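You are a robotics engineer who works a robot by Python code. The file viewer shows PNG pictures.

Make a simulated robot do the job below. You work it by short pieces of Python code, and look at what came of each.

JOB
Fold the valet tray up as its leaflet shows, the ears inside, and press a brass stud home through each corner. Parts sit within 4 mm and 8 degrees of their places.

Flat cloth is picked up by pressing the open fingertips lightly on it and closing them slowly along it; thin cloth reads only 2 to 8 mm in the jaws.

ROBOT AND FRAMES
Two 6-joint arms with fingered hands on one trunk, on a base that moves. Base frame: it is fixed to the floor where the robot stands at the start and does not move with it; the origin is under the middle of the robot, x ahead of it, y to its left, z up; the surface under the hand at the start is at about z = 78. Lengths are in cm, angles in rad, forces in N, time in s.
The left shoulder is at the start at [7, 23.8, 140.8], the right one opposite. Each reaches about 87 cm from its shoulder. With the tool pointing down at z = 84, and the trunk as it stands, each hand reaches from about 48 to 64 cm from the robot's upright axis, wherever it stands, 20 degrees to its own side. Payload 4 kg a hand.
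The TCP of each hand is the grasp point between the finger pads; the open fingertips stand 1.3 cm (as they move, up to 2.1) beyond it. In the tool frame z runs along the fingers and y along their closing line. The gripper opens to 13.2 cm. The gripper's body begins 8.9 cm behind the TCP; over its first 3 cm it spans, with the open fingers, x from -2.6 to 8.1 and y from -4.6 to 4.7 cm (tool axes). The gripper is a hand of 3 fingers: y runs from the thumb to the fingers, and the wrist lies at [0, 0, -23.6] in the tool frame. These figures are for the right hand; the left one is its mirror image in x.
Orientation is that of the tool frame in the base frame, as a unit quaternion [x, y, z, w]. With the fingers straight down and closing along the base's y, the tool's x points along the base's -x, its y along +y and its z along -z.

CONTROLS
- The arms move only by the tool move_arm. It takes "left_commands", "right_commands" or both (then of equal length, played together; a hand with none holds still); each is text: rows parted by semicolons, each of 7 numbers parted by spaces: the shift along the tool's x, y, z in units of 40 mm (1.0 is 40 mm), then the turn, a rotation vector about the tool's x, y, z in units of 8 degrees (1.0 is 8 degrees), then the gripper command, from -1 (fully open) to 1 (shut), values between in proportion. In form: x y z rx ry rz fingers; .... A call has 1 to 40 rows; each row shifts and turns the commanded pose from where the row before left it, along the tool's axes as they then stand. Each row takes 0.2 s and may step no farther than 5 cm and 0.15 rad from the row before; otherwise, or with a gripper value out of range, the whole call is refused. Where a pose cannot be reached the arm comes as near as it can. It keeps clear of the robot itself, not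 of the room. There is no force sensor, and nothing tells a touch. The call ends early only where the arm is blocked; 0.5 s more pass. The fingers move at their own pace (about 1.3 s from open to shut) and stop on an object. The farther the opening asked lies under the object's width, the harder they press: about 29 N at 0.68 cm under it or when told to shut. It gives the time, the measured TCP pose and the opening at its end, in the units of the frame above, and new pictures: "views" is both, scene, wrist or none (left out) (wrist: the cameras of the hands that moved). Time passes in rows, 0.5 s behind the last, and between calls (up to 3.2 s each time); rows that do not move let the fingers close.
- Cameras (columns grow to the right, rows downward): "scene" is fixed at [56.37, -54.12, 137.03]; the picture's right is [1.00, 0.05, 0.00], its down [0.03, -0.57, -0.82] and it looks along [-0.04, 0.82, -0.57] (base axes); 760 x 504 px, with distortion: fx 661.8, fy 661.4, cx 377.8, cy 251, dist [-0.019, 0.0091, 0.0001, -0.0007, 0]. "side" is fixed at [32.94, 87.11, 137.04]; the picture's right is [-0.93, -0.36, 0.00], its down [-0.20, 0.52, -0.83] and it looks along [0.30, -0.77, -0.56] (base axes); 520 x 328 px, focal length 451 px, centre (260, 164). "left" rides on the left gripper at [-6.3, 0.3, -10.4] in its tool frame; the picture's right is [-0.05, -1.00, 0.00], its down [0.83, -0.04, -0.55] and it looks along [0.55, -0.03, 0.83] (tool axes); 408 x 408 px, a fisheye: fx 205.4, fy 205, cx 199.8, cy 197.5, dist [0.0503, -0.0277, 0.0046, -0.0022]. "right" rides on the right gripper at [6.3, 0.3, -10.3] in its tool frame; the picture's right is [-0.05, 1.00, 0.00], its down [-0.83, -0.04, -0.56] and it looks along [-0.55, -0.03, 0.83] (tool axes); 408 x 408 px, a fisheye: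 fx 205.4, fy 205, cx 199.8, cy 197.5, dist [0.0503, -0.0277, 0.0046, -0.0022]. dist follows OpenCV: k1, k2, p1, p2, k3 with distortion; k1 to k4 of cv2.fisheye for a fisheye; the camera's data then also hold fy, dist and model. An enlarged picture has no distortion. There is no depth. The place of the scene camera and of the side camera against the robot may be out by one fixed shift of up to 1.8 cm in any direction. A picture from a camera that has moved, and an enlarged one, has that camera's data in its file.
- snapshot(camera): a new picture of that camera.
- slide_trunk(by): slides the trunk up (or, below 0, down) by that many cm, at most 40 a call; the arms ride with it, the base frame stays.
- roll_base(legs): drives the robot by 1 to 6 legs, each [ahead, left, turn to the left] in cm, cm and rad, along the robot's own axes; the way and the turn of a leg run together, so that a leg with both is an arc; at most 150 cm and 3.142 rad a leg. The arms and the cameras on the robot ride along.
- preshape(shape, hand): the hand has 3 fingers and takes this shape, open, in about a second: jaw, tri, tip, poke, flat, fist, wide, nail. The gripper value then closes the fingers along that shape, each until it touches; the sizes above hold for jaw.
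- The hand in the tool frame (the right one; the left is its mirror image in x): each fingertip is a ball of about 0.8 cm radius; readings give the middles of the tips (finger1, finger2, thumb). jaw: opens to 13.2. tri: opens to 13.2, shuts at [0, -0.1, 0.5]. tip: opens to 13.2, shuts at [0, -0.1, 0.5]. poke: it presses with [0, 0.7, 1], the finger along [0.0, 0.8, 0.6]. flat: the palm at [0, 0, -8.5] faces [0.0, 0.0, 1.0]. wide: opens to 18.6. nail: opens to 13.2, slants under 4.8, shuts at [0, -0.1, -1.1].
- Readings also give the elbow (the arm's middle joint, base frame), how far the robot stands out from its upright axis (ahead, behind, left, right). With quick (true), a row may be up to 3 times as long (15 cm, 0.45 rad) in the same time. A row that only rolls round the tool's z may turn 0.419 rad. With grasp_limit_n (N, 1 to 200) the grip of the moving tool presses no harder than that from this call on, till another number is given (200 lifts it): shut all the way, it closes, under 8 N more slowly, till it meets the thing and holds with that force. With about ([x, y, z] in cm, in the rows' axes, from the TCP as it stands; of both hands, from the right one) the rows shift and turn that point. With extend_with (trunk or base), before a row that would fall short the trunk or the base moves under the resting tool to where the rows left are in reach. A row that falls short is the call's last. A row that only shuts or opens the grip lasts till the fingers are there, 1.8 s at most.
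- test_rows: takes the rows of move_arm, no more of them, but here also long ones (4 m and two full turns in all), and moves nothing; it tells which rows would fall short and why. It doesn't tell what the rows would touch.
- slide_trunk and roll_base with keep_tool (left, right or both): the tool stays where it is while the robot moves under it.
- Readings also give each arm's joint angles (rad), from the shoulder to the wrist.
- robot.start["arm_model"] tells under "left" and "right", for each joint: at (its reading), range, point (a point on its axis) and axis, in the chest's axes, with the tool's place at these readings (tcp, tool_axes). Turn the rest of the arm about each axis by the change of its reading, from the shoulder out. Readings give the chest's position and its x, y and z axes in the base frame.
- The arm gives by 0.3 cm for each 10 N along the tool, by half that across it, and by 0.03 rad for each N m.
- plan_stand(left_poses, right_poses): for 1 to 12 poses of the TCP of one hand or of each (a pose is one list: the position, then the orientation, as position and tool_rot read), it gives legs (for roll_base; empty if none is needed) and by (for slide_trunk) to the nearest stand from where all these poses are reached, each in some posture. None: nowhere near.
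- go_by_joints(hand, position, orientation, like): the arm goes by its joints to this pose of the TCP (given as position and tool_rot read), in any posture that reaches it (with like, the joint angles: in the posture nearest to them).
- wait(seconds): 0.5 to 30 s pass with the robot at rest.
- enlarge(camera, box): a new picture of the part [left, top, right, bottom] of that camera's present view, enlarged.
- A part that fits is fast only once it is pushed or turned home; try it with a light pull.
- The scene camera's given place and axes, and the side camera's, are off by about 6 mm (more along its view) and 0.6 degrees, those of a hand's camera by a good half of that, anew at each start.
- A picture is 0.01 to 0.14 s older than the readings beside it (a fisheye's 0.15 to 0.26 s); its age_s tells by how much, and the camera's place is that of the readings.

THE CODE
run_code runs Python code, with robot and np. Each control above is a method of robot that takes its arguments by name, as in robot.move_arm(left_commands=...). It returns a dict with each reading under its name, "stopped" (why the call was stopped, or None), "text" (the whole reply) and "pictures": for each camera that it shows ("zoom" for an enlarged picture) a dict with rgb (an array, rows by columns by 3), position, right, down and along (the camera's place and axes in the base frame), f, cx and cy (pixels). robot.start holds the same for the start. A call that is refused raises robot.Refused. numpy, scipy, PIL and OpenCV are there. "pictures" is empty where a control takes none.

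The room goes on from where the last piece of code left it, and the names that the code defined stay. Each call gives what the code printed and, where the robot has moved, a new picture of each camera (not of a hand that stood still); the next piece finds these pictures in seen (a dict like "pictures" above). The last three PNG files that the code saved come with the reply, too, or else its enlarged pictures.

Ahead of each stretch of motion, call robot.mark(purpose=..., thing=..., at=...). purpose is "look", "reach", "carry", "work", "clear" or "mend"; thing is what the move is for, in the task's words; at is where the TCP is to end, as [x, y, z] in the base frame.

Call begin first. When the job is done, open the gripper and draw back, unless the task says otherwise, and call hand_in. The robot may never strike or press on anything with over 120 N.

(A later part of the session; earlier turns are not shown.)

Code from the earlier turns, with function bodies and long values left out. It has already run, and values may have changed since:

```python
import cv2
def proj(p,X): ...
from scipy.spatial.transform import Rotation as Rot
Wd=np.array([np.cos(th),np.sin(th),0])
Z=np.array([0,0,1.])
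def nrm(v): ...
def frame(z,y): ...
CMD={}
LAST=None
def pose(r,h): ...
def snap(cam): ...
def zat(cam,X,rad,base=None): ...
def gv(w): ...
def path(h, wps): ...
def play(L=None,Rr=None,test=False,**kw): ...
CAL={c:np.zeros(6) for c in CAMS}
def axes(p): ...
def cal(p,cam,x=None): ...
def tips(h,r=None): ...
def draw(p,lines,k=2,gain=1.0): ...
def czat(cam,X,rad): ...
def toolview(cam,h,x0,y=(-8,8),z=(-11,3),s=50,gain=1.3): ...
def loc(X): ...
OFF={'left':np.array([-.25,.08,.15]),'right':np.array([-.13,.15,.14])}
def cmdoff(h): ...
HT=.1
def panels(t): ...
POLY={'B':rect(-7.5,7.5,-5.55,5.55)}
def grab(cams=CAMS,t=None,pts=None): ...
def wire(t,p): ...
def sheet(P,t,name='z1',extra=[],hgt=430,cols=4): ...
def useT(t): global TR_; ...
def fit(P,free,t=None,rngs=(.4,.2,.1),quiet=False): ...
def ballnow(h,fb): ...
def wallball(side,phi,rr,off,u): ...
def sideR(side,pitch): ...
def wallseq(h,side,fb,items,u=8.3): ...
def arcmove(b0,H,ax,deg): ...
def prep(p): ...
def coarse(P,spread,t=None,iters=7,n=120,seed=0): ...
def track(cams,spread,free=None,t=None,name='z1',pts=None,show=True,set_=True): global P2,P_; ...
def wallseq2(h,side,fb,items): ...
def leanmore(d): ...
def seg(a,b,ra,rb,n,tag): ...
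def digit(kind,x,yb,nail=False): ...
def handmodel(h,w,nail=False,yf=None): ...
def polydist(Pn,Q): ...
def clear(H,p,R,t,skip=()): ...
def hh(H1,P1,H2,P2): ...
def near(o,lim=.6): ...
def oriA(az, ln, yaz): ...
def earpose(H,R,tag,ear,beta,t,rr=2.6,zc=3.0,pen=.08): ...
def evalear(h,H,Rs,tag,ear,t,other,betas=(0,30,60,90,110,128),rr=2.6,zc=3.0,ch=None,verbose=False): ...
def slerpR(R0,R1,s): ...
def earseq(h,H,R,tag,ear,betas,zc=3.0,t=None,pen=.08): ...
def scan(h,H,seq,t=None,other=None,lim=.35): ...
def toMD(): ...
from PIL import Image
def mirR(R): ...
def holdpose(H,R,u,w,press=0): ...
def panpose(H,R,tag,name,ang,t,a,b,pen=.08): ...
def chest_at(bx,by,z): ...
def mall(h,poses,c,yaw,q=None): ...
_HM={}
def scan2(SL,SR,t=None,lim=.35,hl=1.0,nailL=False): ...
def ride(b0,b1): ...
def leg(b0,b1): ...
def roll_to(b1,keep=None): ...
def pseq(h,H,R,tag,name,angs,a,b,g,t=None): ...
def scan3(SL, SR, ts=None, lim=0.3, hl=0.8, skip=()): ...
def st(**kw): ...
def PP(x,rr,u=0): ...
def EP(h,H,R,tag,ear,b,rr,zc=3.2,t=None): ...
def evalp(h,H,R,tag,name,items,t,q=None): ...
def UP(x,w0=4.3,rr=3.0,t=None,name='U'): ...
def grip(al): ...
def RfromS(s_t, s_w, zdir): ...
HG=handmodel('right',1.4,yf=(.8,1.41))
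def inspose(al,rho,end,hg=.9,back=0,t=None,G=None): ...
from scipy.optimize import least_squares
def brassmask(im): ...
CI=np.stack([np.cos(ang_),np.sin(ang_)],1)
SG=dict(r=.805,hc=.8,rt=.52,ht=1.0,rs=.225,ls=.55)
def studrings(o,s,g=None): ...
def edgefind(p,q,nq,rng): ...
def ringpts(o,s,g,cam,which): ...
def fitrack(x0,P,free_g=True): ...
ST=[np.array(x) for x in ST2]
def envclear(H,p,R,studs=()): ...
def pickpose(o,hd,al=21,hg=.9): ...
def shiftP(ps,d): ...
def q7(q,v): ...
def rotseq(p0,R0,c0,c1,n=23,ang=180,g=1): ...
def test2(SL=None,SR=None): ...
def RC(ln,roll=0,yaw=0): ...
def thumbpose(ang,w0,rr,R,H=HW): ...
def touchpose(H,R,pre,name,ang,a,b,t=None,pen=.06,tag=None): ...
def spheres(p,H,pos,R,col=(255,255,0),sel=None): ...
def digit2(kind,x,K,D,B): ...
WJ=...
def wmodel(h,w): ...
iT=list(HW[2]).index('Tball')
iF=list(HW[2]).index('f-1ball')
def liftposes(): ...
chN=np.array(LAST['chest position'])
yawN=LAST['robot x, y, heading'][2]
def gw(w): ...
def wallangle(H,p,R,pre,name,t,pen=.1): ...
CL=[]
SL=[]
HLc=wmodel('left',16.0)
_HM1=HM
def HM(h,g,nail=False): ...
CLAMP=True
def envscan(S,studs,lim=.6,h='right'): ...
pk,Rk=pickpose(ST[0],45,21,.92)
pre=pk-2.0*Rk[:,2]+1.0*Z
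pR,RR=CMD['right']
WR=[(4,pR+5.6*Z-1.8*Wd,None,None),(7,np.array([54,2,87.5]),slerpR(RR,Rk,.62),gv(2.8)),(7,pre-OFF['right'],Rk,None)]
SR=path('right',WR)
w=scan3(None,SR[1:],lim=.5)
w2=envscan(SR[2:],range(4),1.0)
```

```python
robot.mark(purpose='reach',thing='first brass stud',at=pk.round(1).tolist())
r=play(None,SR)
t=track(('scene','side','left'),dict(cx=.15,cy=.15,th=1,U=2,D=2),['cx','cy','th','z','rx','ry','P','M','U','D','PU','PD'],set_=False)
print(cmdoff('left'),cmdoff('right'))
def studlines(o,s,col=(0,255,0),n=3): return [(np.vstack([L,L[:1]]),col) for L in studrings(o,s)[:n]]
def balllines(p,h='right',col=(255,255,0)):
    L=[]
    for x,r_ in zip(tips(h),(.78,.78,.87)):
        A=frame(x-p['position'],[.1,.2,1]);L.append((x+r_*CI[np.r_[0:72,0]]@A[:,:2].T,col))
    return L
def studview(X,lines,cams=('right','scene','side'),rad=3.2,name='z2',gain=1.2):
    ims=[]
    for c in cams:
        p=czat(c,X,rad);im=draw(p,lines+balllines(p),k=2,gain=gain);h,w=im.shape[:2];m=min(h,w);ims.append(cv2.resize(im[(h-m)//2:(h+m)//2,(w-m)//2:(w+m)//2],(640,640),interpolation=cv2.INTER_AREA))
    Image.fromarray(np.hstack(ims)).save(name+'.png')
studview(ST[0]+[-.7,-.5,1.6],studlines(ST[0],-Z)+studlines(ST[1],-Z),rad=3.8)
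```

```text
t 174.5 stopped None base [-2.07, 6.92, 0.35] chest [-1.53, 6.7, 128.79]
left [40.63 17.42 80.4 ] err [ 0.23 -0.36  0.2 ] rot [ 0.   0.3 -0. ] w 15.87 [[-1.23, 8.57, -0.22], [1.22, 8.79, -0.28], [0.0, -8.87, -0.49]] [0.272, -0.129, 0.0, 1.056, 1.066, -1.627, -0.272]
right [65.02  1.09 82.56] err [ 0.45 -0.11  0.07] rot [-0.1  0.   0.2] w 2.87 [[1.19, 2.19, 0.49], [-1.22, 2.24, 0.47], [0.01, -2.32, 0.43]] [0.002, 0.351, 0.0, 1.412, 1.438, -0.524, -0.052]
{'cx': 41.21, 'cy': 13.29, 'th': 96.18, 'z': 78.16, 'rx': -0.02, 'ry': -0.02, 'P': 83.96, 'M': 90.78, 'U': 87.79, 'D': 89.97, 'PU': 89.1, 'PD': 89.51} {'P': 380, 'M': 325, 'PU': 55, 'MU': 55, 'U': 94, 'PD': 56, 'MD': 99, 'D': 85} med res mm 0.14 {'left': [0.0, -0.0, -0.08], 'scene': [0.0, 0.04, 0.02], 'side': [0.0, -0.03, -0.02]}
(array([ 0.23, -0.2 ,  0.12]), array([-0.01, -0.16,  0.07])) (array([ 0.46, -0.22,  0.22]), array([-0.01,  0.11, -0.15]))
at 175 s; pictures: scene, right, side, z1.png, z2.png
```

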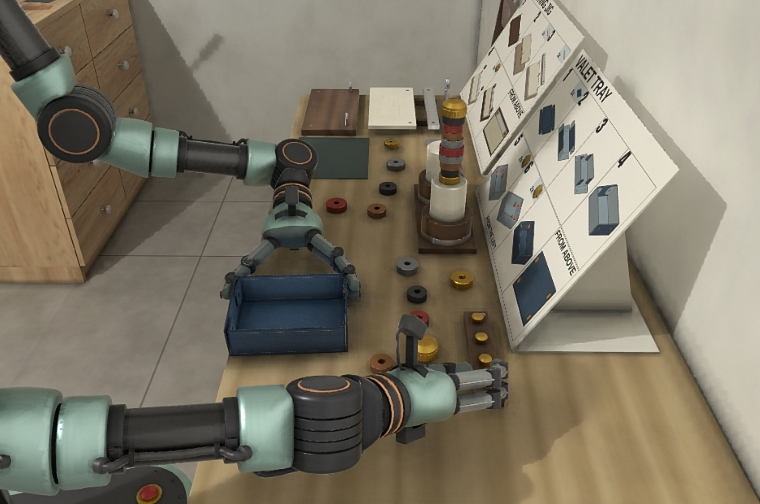

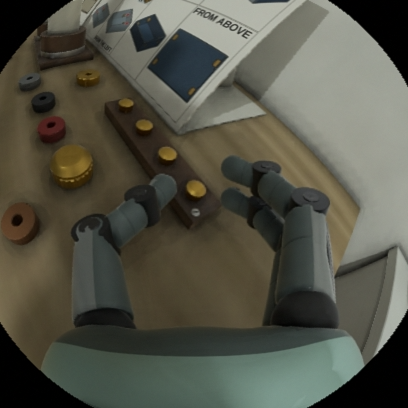

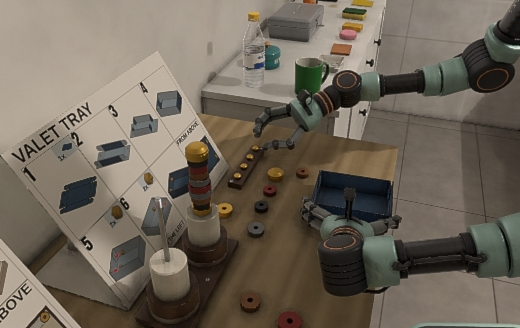

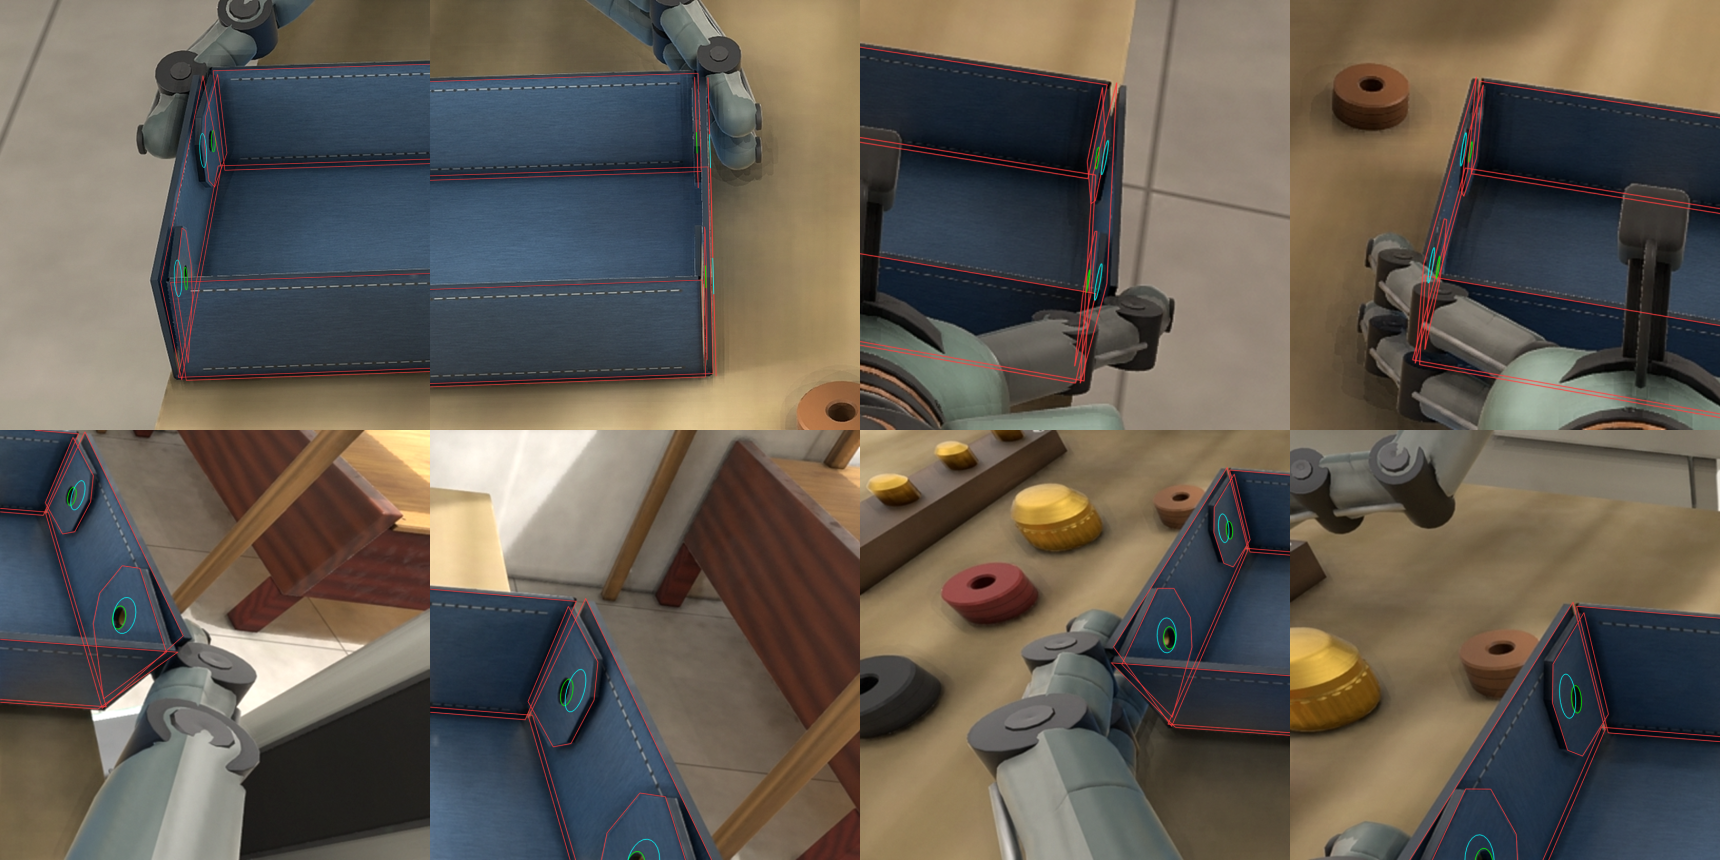

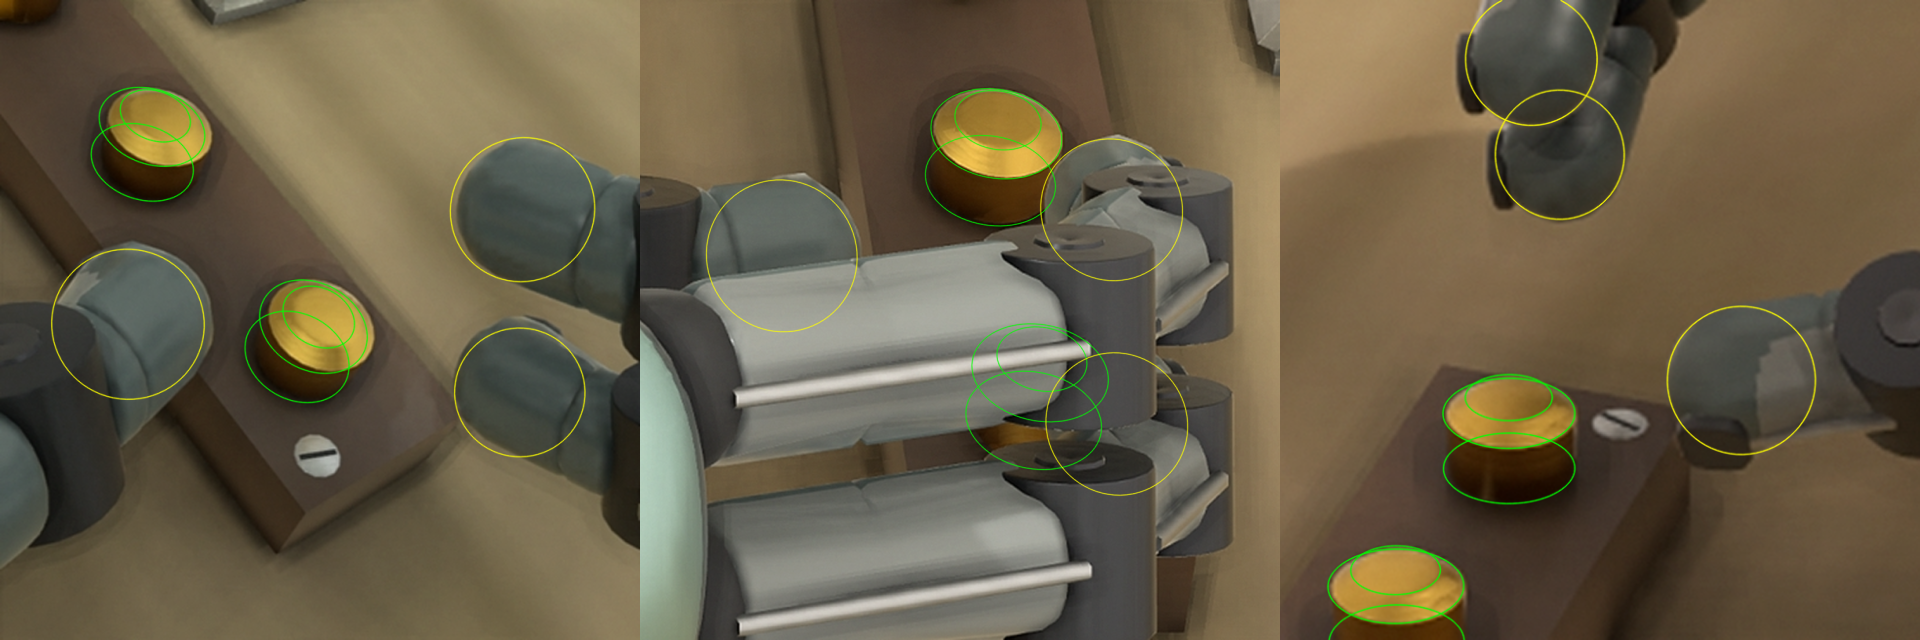

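```python
OFF['right']=np.array([.45,-.14,.1])
SR=path('right',[(2,pk-.6*Rk[:,2]+.25*Z-OFF['right'],None,None),(2,pk+.03*Z-OFF['right'],None,gv(2.4))])
r=play(None,SR)
def pinchinfo(o):
    t=tips('right');c=(t[1]+t[2])/2;v=nrm(t[1]-t[2]);n=np.cross(v,Z);d=o-c
    print('ball heights',(t[1:,2]-o[2]).round(2),'stud along pinch',round(d@v,2),'across',round(d@n,2),'n',n.round(2))
pinchinfo(ST[0]);print(cmdoff('right'))
studview(ST[0]+[0,0,.9],studlines(ST[0],-Z),rad=3.2)
```

```text
t 175.8 stopped None base [-2.07, 6.92, 0.35] chest [-1.55, 6.7, 128.79]
left [40.62 17.43 80.39] err [ 0.22 -0.35  0.19] rot [ 0.   0.3 -0. ] w 15.86 [[-1.23, 8.57, -0.22], [1.22, 8.79, -0.28], [0.0, -8.87, -0.49]] [0.272, -0.127, 0.0, 1.056, 1.068, -1.627, -0.274]
right [66.47  2.45 81.12] err [ 0.61 -0.03  0.18] rot [ 0.4 -0.  -0. ] w 2.35 [[1.27, 1.92, 0.47], [-1.14, 2.01, 0.55], [-0.04, -1.93, 0.46]] [0.072, 0.305, 0.0, 1.295, 1.491, -0.531, -0.159]
ball heights [1.28 0.81] stud along pinch -0.17 across 0.27 n [-0.65 -0.75  0.  ]
(array([ 0.44, -0.26,  0.2 ]), array([ 0.16,  0.22, -0.02]))
at 176 s; pictures: scene, right, side, z2.png
```

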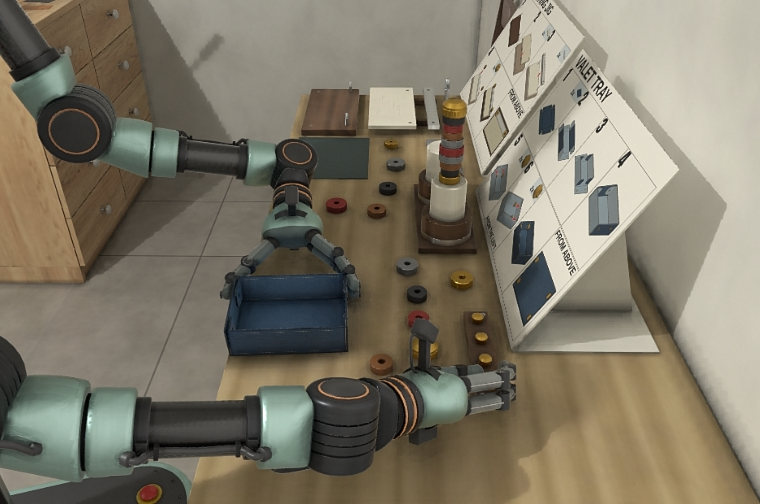

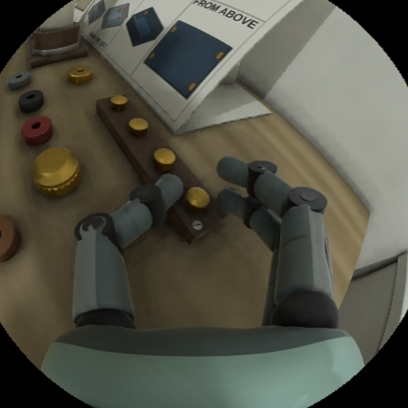

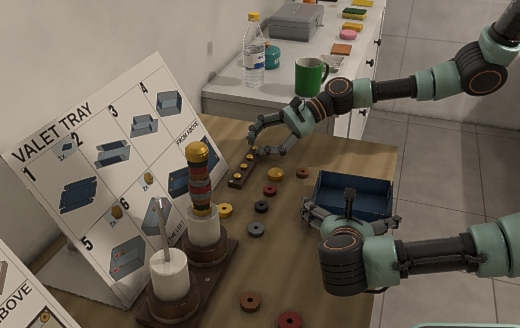

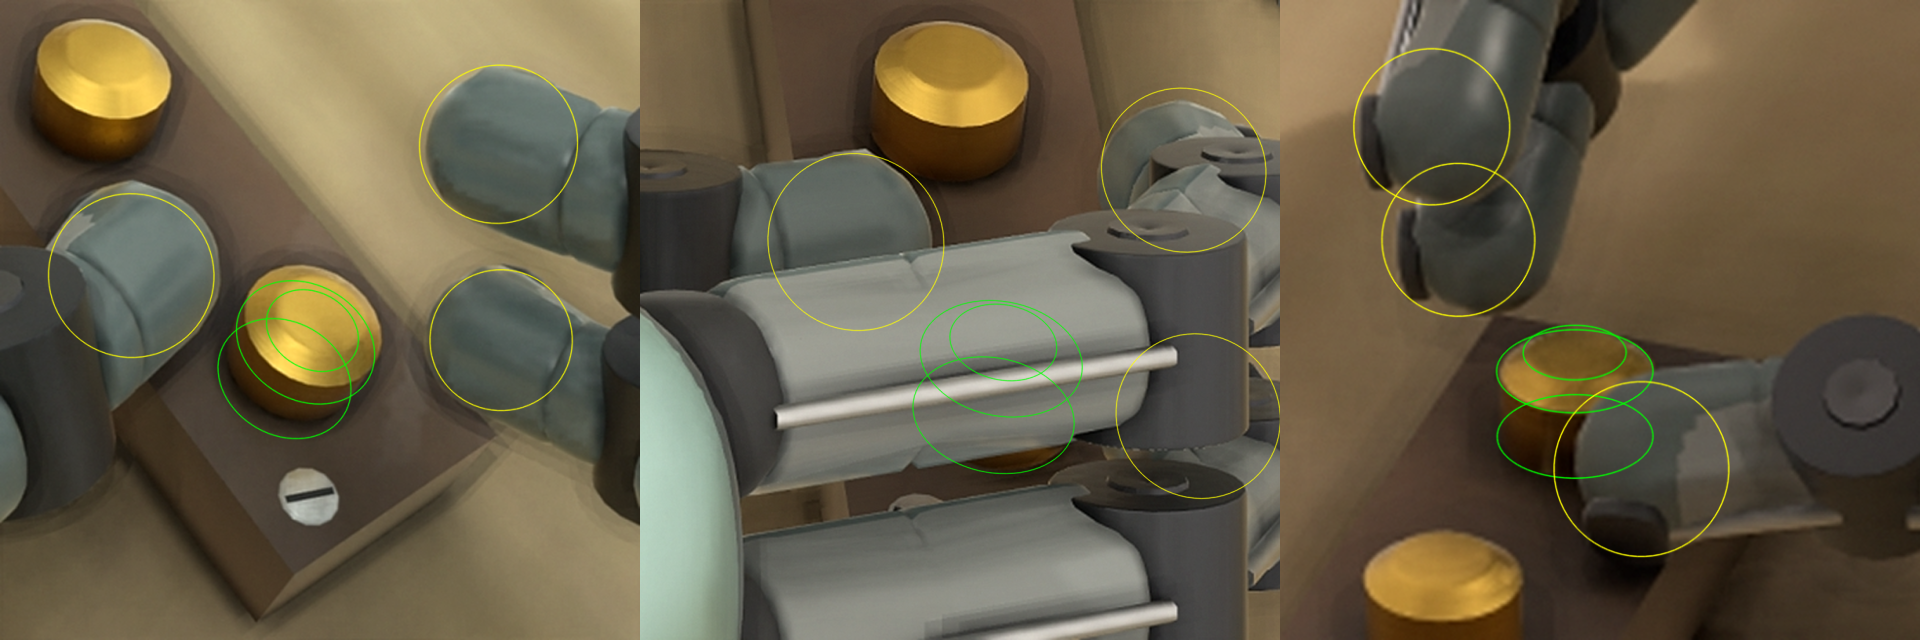

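```python
def ringobs(p,o,s,rng,which=('sh','bot'),occl=None,gmin=.04):
    sc=p['f']/((o-p['position'])@p['along']);M=[]
    for j,(X,k) in enumerate(ringpts(o,s,SG,p['position'],which)):
        q=proj(p,X);tg=np.roll(q,-1,0)-np.roll(q,1,0);nq=np.stack([tg[:,1],-tg[:,0]],1);nq/=np.linalg.norm(nq,axis=1)[:,None]
        e,g=edgefind(p,q,nq,rng*sc);Hh,Ww=p['rgb'].shape[:2];k=k&(g>gmin)&(q[:,0]>3)&(q[:,0]<Ww-3)&(q[:,1]>3)&(q[:,1]<Hh-3)
        if occl is not None: k=k&~occl(p['position'],X)
        M.append((j,k,e,nq,sc))
    return M
def occluder(Hs,margin=.06):
    Cc=np.vstack([H[0]@R.T+p for H,p,R in Hs]);rr=np.concatenate([H[1] for H,p,R in Hs]);keep=np.concatenate([~np.isin(H[2],['cam','wrist']) for H,p,R in Hs]);Cc,rr=Cc[keep],rr[keep]
    def f(cam,X):
        d=X-cam;L=np.linalg.norm(d,axis=1);d=d/L[:,None];t=d@(Cc-cam).T;perp=np.sqrt(np.maximum(((Cc-cam)**2).sum(1)[None]-t**2,0))
        return ((perp<rr+margin)&(t<L[:,None]+.1)&(t>2)).any(1)
    return f
def moved(p,d,rv):
    q=dict(p);Q=Rot.from_rotvec(rv).as_matrix();q['position']=p['position']+d
    for k in('right','down','along'): q[k]=Q@p[k]
    return q
def handfix_rack(js):
    b=snap('right');P=[cal(zat('right',ST[j]+.5*Z,2.0,b),'right') for j in js];x=np.zeros(6);pR,RR=pose(LAST,'right');Hm=handmodel('right',LAST['right_grip_width'])
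    for rng in(.3,.15,.07):
        oc=occluder([(Hm,pR+x[:3],RR)]);M=[]
        for p,j in zip(P,js): edgefind(p,np.zeros((1,2)),np.ones((1,2)),2);M.append(ringobs(moved(p,x[:3],x[3:]),ST[j],-Z,rng,occl=oc))
        def f(x):
            r=[]
            for p,j,m in zip(P,js,M):
                pp_=moved(p,x[:3],x[3:]);L=ringpts(ST[j],-Z,SG,p['position'],('sh','bot'))
                for jj,k,e,nq,sc in m: r+=list((((proj(pp_,L[jj][0])-e)*nq).sum(1)/sc)[k]*(1 if jj==0 else .4))
            return np.r_[np.array(r)/(rng/4),x[:3]/.2*2,x[3:]/.004*2]
        s=least_squares(f,x,loss='soft_l1');x=s.x
    print('cam shift',x[:3].round(2),'rot deg',np.degrees(x[3:]).round(2),'res',(np.median(abs(s.fun[:-6]))*rng/4).round(3),len(s.fun))
    Q=Rot.from_rotvec(x[3:]).as_matrix();c=P[0]['position']
    return c+x[:3]+Q@(pR-c),Q@RR,moved(P[0],x[:3],x[3:])
pT,RT,p_=handfix_rack([0,1,2,3])
cg,sg,vg=grip(21)
print('true TCP',pT.round(2),'target',pk.round(2),'stud in tool',(RT.T@(ST[0]-pT)).round(2),'wanted',(cg+.92*sg).round(2))
```

```text
cam shift [-0.17  0.   -0.06] rot deg [-0.46 -0.01 -0.2 ] res 0.007 326
true TCP [66.32  2.35 81.03] target [66.31  2.34 81.01] stud in tool [-1.43 -0.33  0.76] wanted [-1.42 -0.32  0.76]
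at 176 s; pictures: 1413_zoom.png, 1414_zoom.png, 1415_zoom.png
```

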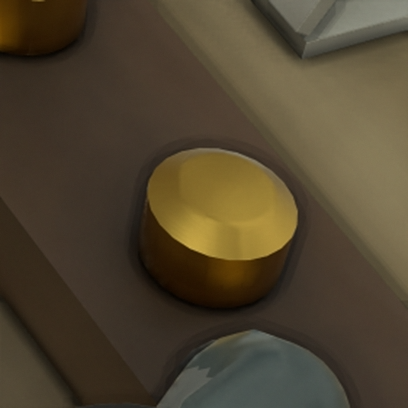

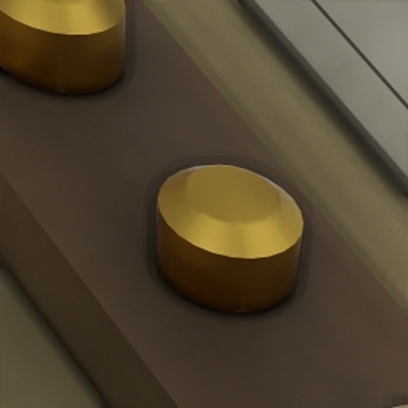

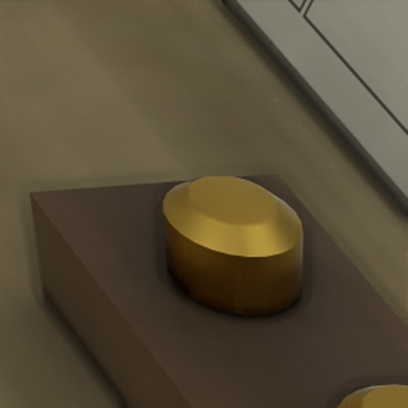

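```python
p,R=CMD['right']
r=play(None,[(p,R,gv(w)) for w in(1.8,1.3,.8,.4,.4)])
pT,RT,p_=handfix_rack([1,2,3])
print('true TCP',pT.round(2),'stud in tool',(RT.T@(ST[0]-pT)).round(2))
studview(ST[0]+[0,0,.9],studlines(ST[0],-Z),rad=2.8)
```

```text
t 177.7 stopped None base [-2.07, 6.91, 0.35] chest [-1.59, 6.56, 128.69]
left [40.58 17.4  80.4 ] err [ 0.18 -0.38  0.2 ] rot [ 0.   0.3 -0. ] w 15.86 [[-1.23, 8.57, -0.22], [1.22, 8.79, -0.28], [-0.01, -8.93, -0.38]] [0.272, -0.127, 0.0, 1.054, 1.068, -1.627, -0.274]
right [66.4   2.2  81.44] err [ 0.54 -0.28  0.5 ] rot [ 0.3 -0.1  0.1] w 0.3 [[1.15, 0.85, 0.48], [-1.24, 0.94, 0.46], [-0.02, -0.42, 0.1]] [0.072, 0.309, 0.0, 1.3, 1.487, -0.529, -0.155]
cam shift [-0.12  0.11  0.01] rot deg [-0.53 -0.04  0.11] res 0.007 246
true TCP [66.28  2.24 81.42] stud in tool [-1.71 -0.5   1.01]
at 178 s; pictures: scene, right, side, z2.png
```

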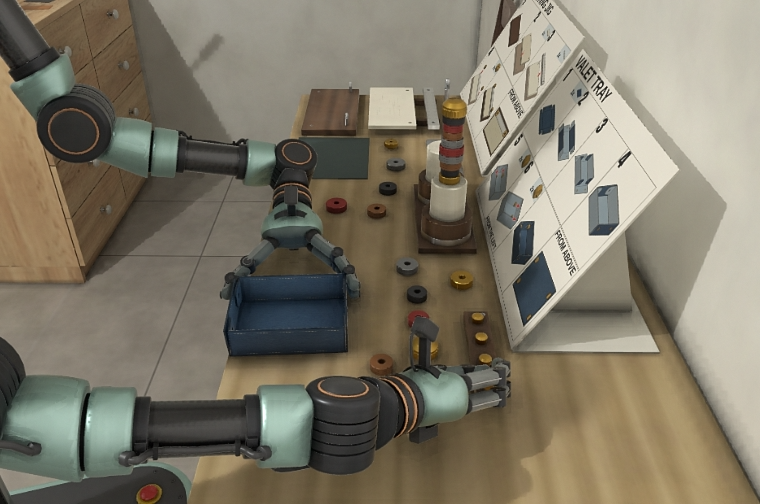

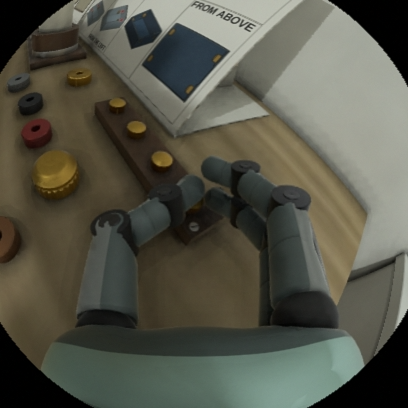

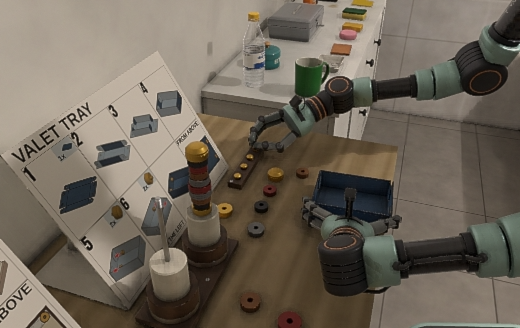

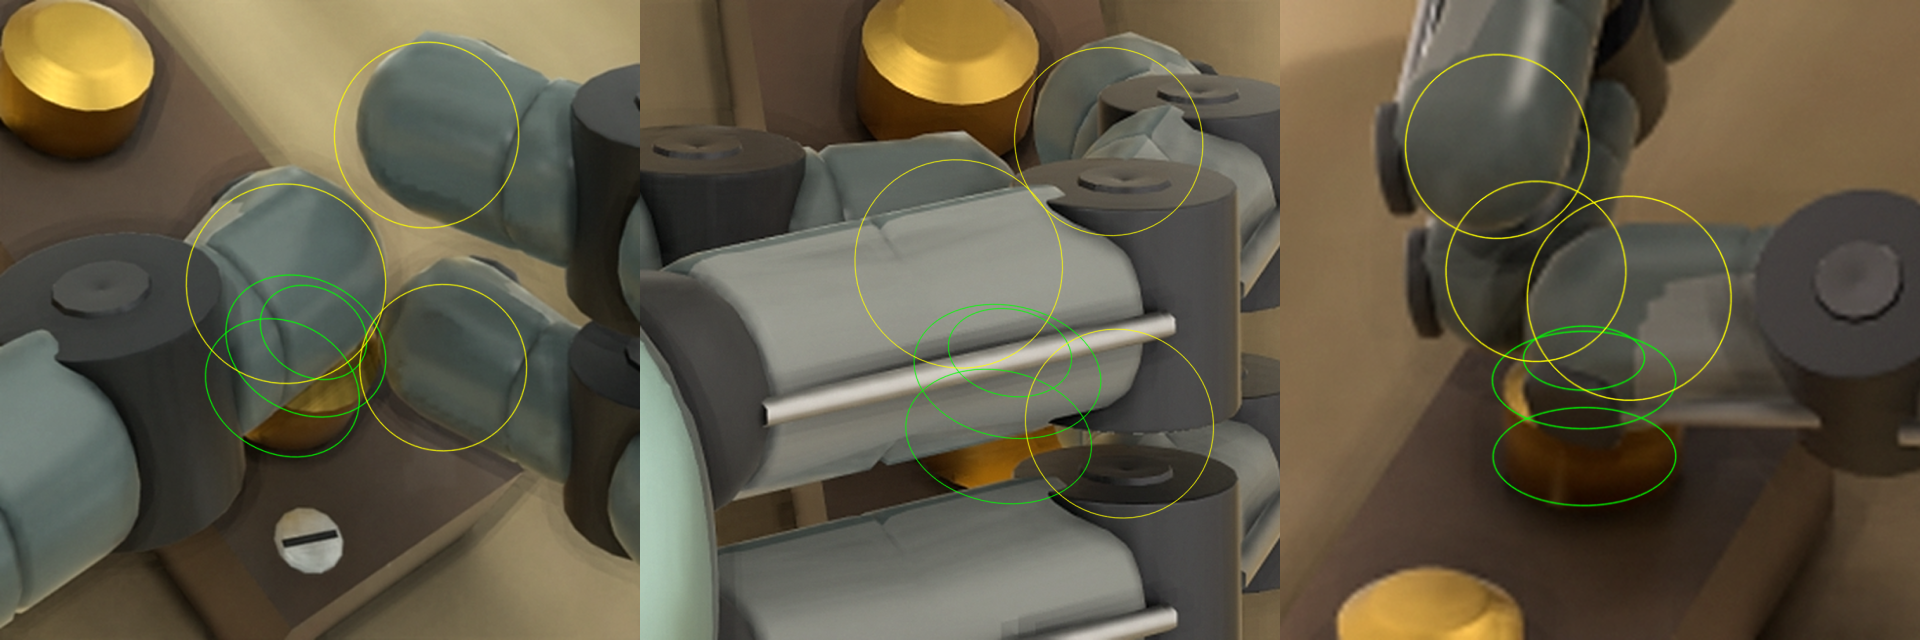

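```python
HD=72;pk,Rk=pickpose(ST[0],HD,21,.80)
print(near(envclear(handmodel('right',2.2),pk+.1*Z,Rk,[1,2,3]),1),near(envclear(HG,pk,Rk,[1,2,3]),1))
p,R=CMD['right'];OFF['right']=np.array([.46,-.14,.10])
SR=[(p+.35*Z,R,gv(1.0)),(p+.5*Z,R,gv(2.4))]
p0=p+.5*Z+OFF['right']
for s_ in(.2,.5,.8,1): 
    pp_,RR=pickpose(ST[0],45+(HD-45)*s_,21,1.42-.25*s_);SR.append((pp_-OFF['right'],RR,gv(2.4)))
SR+=[(pk+.2*Z-OFF['right'],Rk,gv(2.2)),(pk+.1*Z-OFF['right'],Rk,gv(2.0))]
print(envscan(SR[2:],[1,2,3],.3),test2(None,SR),mall('right',[(pk,Rk)],chN,yawN))
```

```text
{'rack': (-0.09, 'Tball')} {'rack': (-0.09, 'Tnail')}
0 {'rack': (0.26, 'Tnail')}
1 {'rack': (0.18, 'Tnail')}
2 {'rack': (0.17, 'Tnail')}
3 {'rack': (0.15, 'Tball')}
4 {'rack': (-0.0, 'Tball')}
5 {'rack': (-0.08, 'Tball')}
-0.08 True 0.46
at 178 s; pictures: scene, side
```

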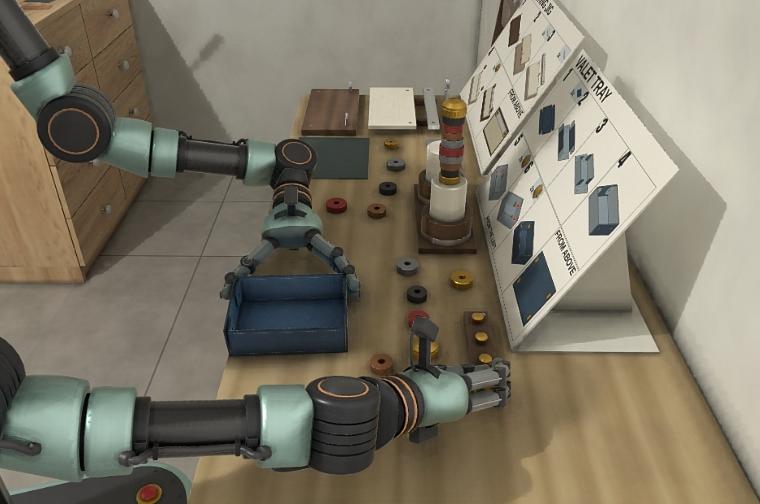

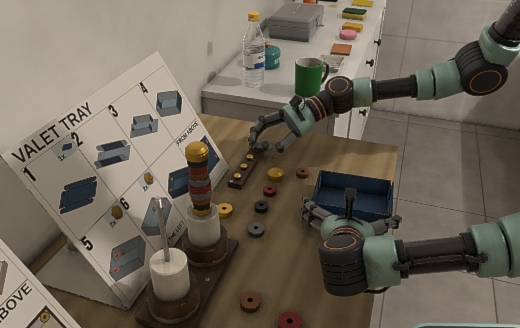

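```python
robot.mark(purpose='mend',thing='first brass stud',at=pk.round(1).tolist())
r=play(None,SR)
pT,RT,p_=handfix_rack([1,2,3])
print('true TCP',pT.round(2),'cmd',(CMD['right'][0]+OFF['right']).round(2),'stud in tool',(RT.T@(ST[0]-pT)).round(2),'wanted',(cg+.9*sg).round(2))
pTs,_,_=handfix_rack([0]);print('stud0 shift',(pT-pTs).round(2))
def studview(X,lines,cams=('right','scene','side'),rad=3.2,name='z2',gain=1.2,true=None):
    ims=[];pr,Rr=pose(LAST,'right');pt,Rt=true or (pr,Rr);tp=np.array(LAST['right_fingertips'])@Rt.T+pt
    for c in cams:
        p=czat(c,X,rad)
        if c=='right': Q=Rt@Rr.T;p=moved(p,pt+Q@(p['position']-pr)-p['position'],Rot.from_matrix(Q).as_rotvec())
        L=[(x+r_*CI[np.r_[0:72,0]]@frame(x-p['position'],[.1,.2,1])[:,:2].T,(255,255,0)) for x,r_ in zip(tp,(.78,.78,.87))]
        im=draw(p,lines+L,k=2,gain=gain);h,w=im.shape[:2];m=min(h,w);ims.append(cv2.resize(im[(h-m)//2:(h+m)//2,(w-m)//2:(w+m)//2],(640,640),interpolation=cv2.INTER_AREA))
    Image.fromarray(np.hstack(ims)).save(name+'.png')
studview(ST[0]+[0,0,.9],studlines(ST[0],-Z),rad=2.9,true=(pT,RT))
```

```text
t 180.8 stopped None base [-2.07, 6.92, 0.35] chest [-1.44, 6.72, 128.73]
left [40.64 17.42 80.38] err [ 0.24 -0.36  0.18] rot [0.  0.3 0.2] w 15.86 [[-1.23, 8.57, -0.22], [1.22, 8.79, -0.28], [-0.01, -8.93, -0.38]] [0.271, -0.129, 0.0, 1.058, 1.068, -1.627, -0.272]
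right [66.28  2.14 81.03] err [ 0.41 -0.18  0.14] rot [ 0.2  0.1 -0.1] w 2.02 [[1.12, 1.71, 0.52], [-1.2, 1.82, 0.46], [-0.02, -1.9, 0.42]] [0.386, 0.387, 0.0, 0.81, 1.7, -1.105, -0.602]
cam shift [-0.05  0.01  0.27] rot deg [0.01 0.07 0.14] res 0.02 155
true TCP [66.2   2.16 81.3 ] cmd [66.33  2.18 80.99] stud in tool [-1.69 -0.31  0.92] wanted [-1.4  -0.31  0.76]
cam shift [ 0.03 -0.16  0.16] rot deg [-0.04  0.   -0.01] res 0.014 53
stud0 shift [-0.11  0.19  0.11]
at 181 s; pictures: scene, right, side, z2.png
```

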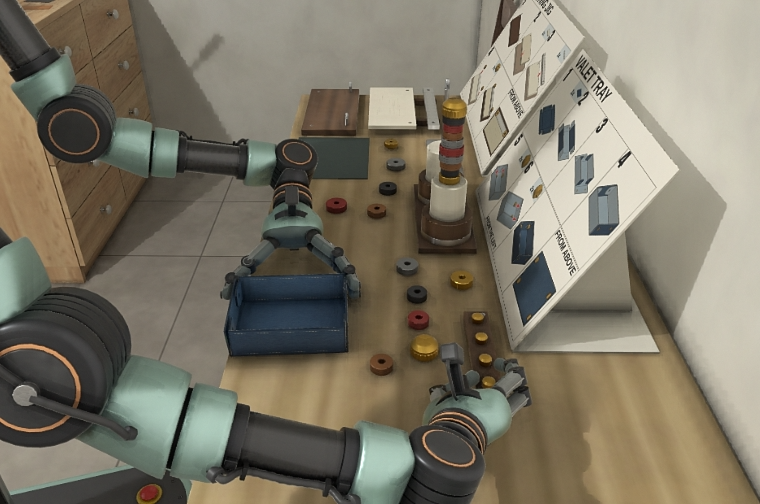

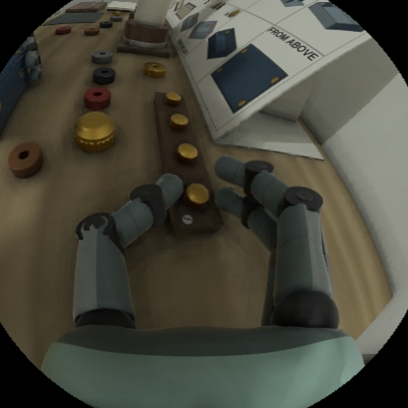

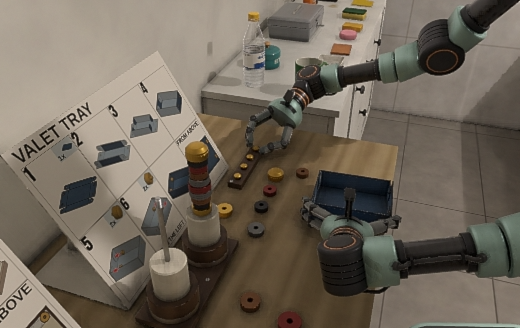

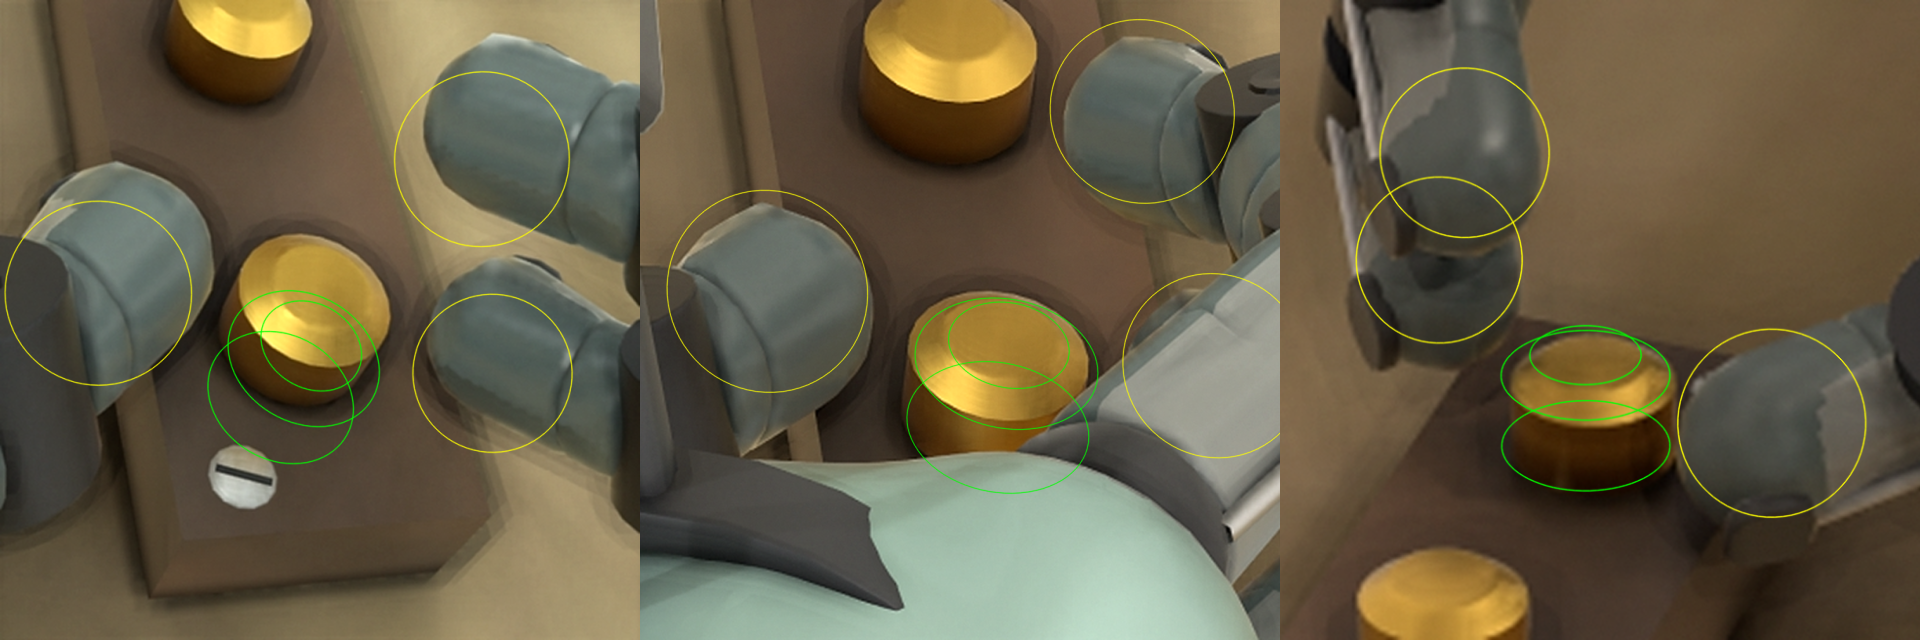

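```python
s_=robot.snapshot(camera='right');print(s_.keys(),s_['text'][:600])
b=s_['pictures']['right'];print({k:v for k,v in b.items() if k!='rgb'})
p0_,R0_=pose(robot.start,'right');b0_=robot.start['pictures']['right'];print(R0_.T@(np.array(b0_['position'])-p0_),R0_.T@axes(b0_))
pr,Rr=pose(LAST,'right');print(Rr.T@(np.array(b['position'])-pr),Rr.T@axes(b))
```

```text
dict_keys(['stopped', 'text', 'taken', 'pictures']) taken
{'position': array([61.89, -4.26, 90.43]), 'right': array([ 0.9295, -0.1765,  0.3238]), 'down': array([ 0.0248, -0.8461, -0.5325]), 'along': array([ 0.3679,  0.503 , -0.782 ]), 'f': 205.4, 'cx': 199.8, 'cy': 197.5, 'fy': 205.0, 'dist': array([ 0.0503, -0.0277,  0.0046, -0.0022]), 'model': 'fisheye', 'age_s': 0.218}
[  6.31177699   0.22479645 -10.40739822] [[-4.93072870e-02 -8.30559090e-01 -5.54881060e-01]
 [ 9.98805215e-01 -4.04758818e-02 -2.81840379e-02]
 [ 9.97392713e-04 -5.55562059e-01  8.31392019e-01]]
[  6.50372307   0.40888112 -10.30177181] [[-0.05331369 -0.83042281 -0.55453436]
 [ 0.99855765 -0.0460596  -0.02710775]
 [-0.00303454 -0.55527738  0.8316491 ]]
at 181 s; pictures: none, as the robot has not moved
```

```python
_A=np.array([[-.052,-.8305,-.5547],[.9987,-.0435,-.0277],[0,-.5554,.8315]]);u_,_,v_=np.linalg.svd(_A);_A=u_@v_
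MNT={'right':(np.array([6.32,.33,-10.34]),_A),'left':(np.array([-6.32,.33,-10.34]),np.diag([-1,1,1])@_A@np.diag([-1,1,1]))}
def pic_tool(h,b):
    R=axes(b)@MNT[h][1].T;return b['position']-R@MNT[h][0],R
def repose(p,old,new):
    Q=new[1]@old[1].T;q=dict(p);q['position']=new[0]+Q@(p['position']-old[0])
    for k in('right','down','along'): q[k]=Q@p[k]
    return q
def calz(p,b,h):
    # calibrated zoom: the correction is made in the axes of the whole camera
    return repose(p,(b['position'],axes(b)),(cal(b,h)['position'],axes(cal(b,h))))
def wzoom(h,X,rad,P,b=None):
    # zoom of hand camera h about world point X, posed as if the tool stood at P
    b=b or snap(h);T0=pic_tool(h,b);Xr=T0[0]+T0[1]@P[1].T@(np.array(X)-P[0]);return repose(calz(zat(h,Xr,rad,b),b,h),T0,P)
print(CAL['right'],CAL['left'])
z_=zat('right',ST[3],2,b);print(np.round(axes(b).T@axes(z_),3),z_['cx'],z_['cy'],z_['f'])
def handfix_rack(js,P0=None,H=None):
    P0=P0 or (CMD['right'][0]+OFF['right'],CMD['right'][1]);b=snap('right');P=[wzoom('right',ST[j]+.5*Z,2.0,P0,b) for j in js];x=np.zeros(6);Hm=H or handmodel('right',LAST['right_grip_width'])
    def po(x): return P0[0]+x[:3],Rot.from_rotvec(x[3:]).as_matrix()@P0[1]
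    for p in P: edgefind(p,np.zeros((1,2)),np.ones((1,2)),2)
    for rng in(.3,.15,.07):
        oc=occluder([(Hm,*po(x))]);M=[ringobs(repose(p,P0,po(x)),ST[j],-Z,rng,occl=oc) for p,j in zip(P,js)]
        def f(x):
            r=[]
            for p,j,m in zip(P,js,M):
                pp_=repose(p,P0,po(x));L=ringpts(ST[j],-Z,SG,p['position'],('sh','bot'))
                for jj,k,e,nq,sc in m: r+=list((((proj(pp_,L[jj][0])-e)*nq).sum(1)/sc)[k]*(1 if jj==0 else .4))
            return np.r_[np.array(r)/(rng/4),x[:3]/.15*2,x[3:]/.004*2]
        s=least_squares(f,x,loss='soft_l1');x=s.x
    print('shift',x[:3].round(2),'rot deg',np.degrees(x[3:]).round(2),'res',(np.median(abs(s.fun[:-6]))*rng/4).round(3),len(s.fun))
    return po(x)
def studview(X,lines,true,cams=('right','scene','side'),rad=3.2,name='z2',gain=1.2,PL=None):
    ims=[];tp=np.array(LAST['right_fingertips'])@true[1].T+true[0]
    for c in cams:
        p=wzoom(c,X,rad,true) if c=='right' else (wzoom(c,X,rad,PL) if c=='left' and PL else czat(c,X,rad))
        L=[(x+r_*CI[np.r_[0:72,0]]@frame(x-p['position'],[.1,.2,1])[:,:2].T,(255,255,0)) for x,r_ in zip(tp,(.78,.78,.87))]
        im=draw(p,lines+L,k=2,gain=gain);h,w=im.shape[:2];m=min(h,w);ims.append(cv2.resize(im[(h-m)//2:(h+m)//2,(w-m)//2:(w+m)//2],(640,640),interpolation=cv2.INTER_AREA))
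    Image.fromarray(np.hstack(ims)).save(name+'.png')
PT=handfix_rack([1,2,3]);PT0=handfix_rack([0],PT)
print('stud0 shift',(PT[0]-PT0[0]).round(2),'stud in tool',(PT0[1].T@(ST[0]-PT0[0])).round(2),'wanted',(cg+.9*sg).round(2))
studview(ST[0]+[0,0,.9],studlines(ST[0],-Z)+studlines(ST[1],-Z),PT,rad=2.9)
```

```text
[ 0.1644529  -0.06881129 -0.50744777  0.00251249 -0.00107745  0.00378734] [-0.10747382 -0.01999084 -0.59120983  0.00168873  0.00254425 -0.00075776]
[[ 1. -0. -0.]
 [-0.  1. -0.]
 [-0. -0.  1.]] 444.4 977.1 1522.0
shift [-0.2  -0.23  0.03] rot deg [ 0.02 -0.07 -0.26] res 0.007 246
shift [ 0.05 -0.13  0.07] rot deg [-0.01  0.01 -0.  ] res 0.004 86
stud0 shift [-0.05  0.13 -0.07] stud in tool [-1.37 -0.27  1.16] wanted [-1.4  -0.31  0.76]
at 181 s; pictures: z2.png
```

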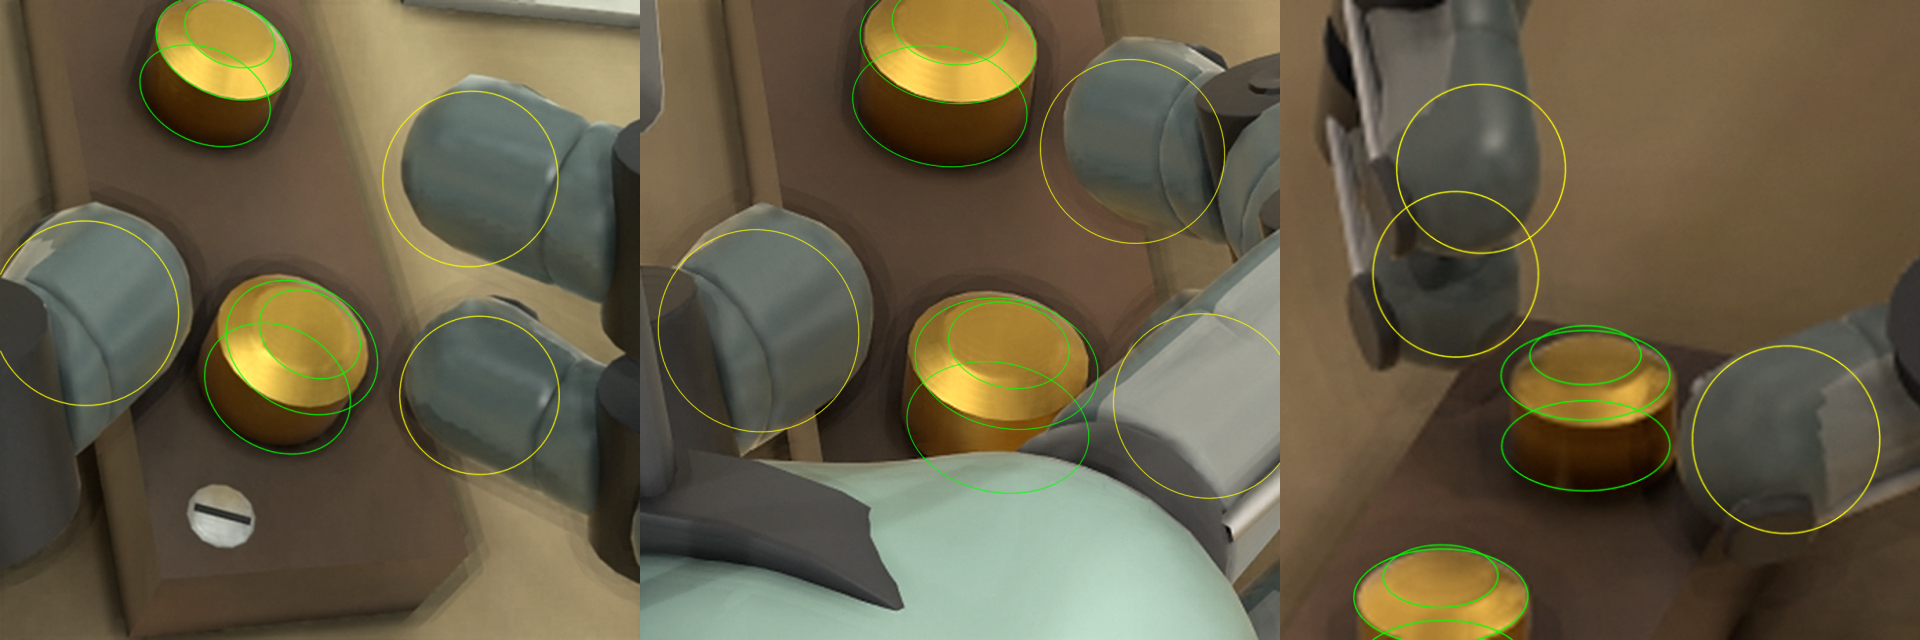

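```python
DM={'right':-PT[1].T@np.array([.12,.24,.07]),'left':np.zeros(3)}
def wzoom(h,X,rad,P,b=None):
    b=b or snap(h);T0=pic_tool(h,b);Xr=T0[0]+T0[1]@P[1].T@(np.array(X)-P[0]);q=repose(calz(zat(h,Xr,rad,b),b,h),T0,P);q['position']=q['position']+P[1]@DM[h];return q
bs_=snap('scene');bd_=snap('side')
o0=ST[0]+[-.08,.1,0]
pk,Rk=pickpose(o0,HD,21,.85);p=pk-OFF['right']+[.04,0,0]
r=play(None,[(p,Rk,gv(w)) for w in(1.8,1.5,1.2,.9,.6,.6)],grasp_limit_n=8)
PT=handfix_rack([1,2,3])
print('stud in tool if unmoved',(PT[1].T@(o0-PT[0])).round(2),'wanted',(cg+.85*sg).round(2))
studview(o0+[0,0,.9],studlines(o0,-Z),PT,rad=2.9)
```

```text
t 192.3 stopped None base [-2.07, 6.92, 0.35] chest [-1.49, 6.73, 128.73]
left [40.62 17.43 80.39] err [ 0.22 -0.35  0.19] rot [ 0.   0.3 -0. ] w 15.86 [[-1.23, 8.57, -0.22], [1.22, 8.79, -0.28], [-0.01, -8.93, -0.38]] [0.272, -0.129, 0.0, 1.056, 1.068, -1.627, -0.274]
right [66.15  2.17 80.95] err [ 0.32 -0.25  0.11] rot [ 0.3  0.2 -0.1] w 1.52 [[1.18, 0.93, 0.35], [-1.16, 1.51, 0.49], [-0.05, -1.61, 0.3]] [0.384, 0.386, 0.0, 0.808, 1.696, -1.107, -0.602]
shift [-0.26  0.09  0.14] rot deg [-0.02 -0.04 -0.12] res 0.007 246
stud in tool if unmoved [-1.58 -0.13  0.77] wanted [-1.36 -0.29  0.74]
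at 194 s; pictures: scene, right, side, z2.png
```

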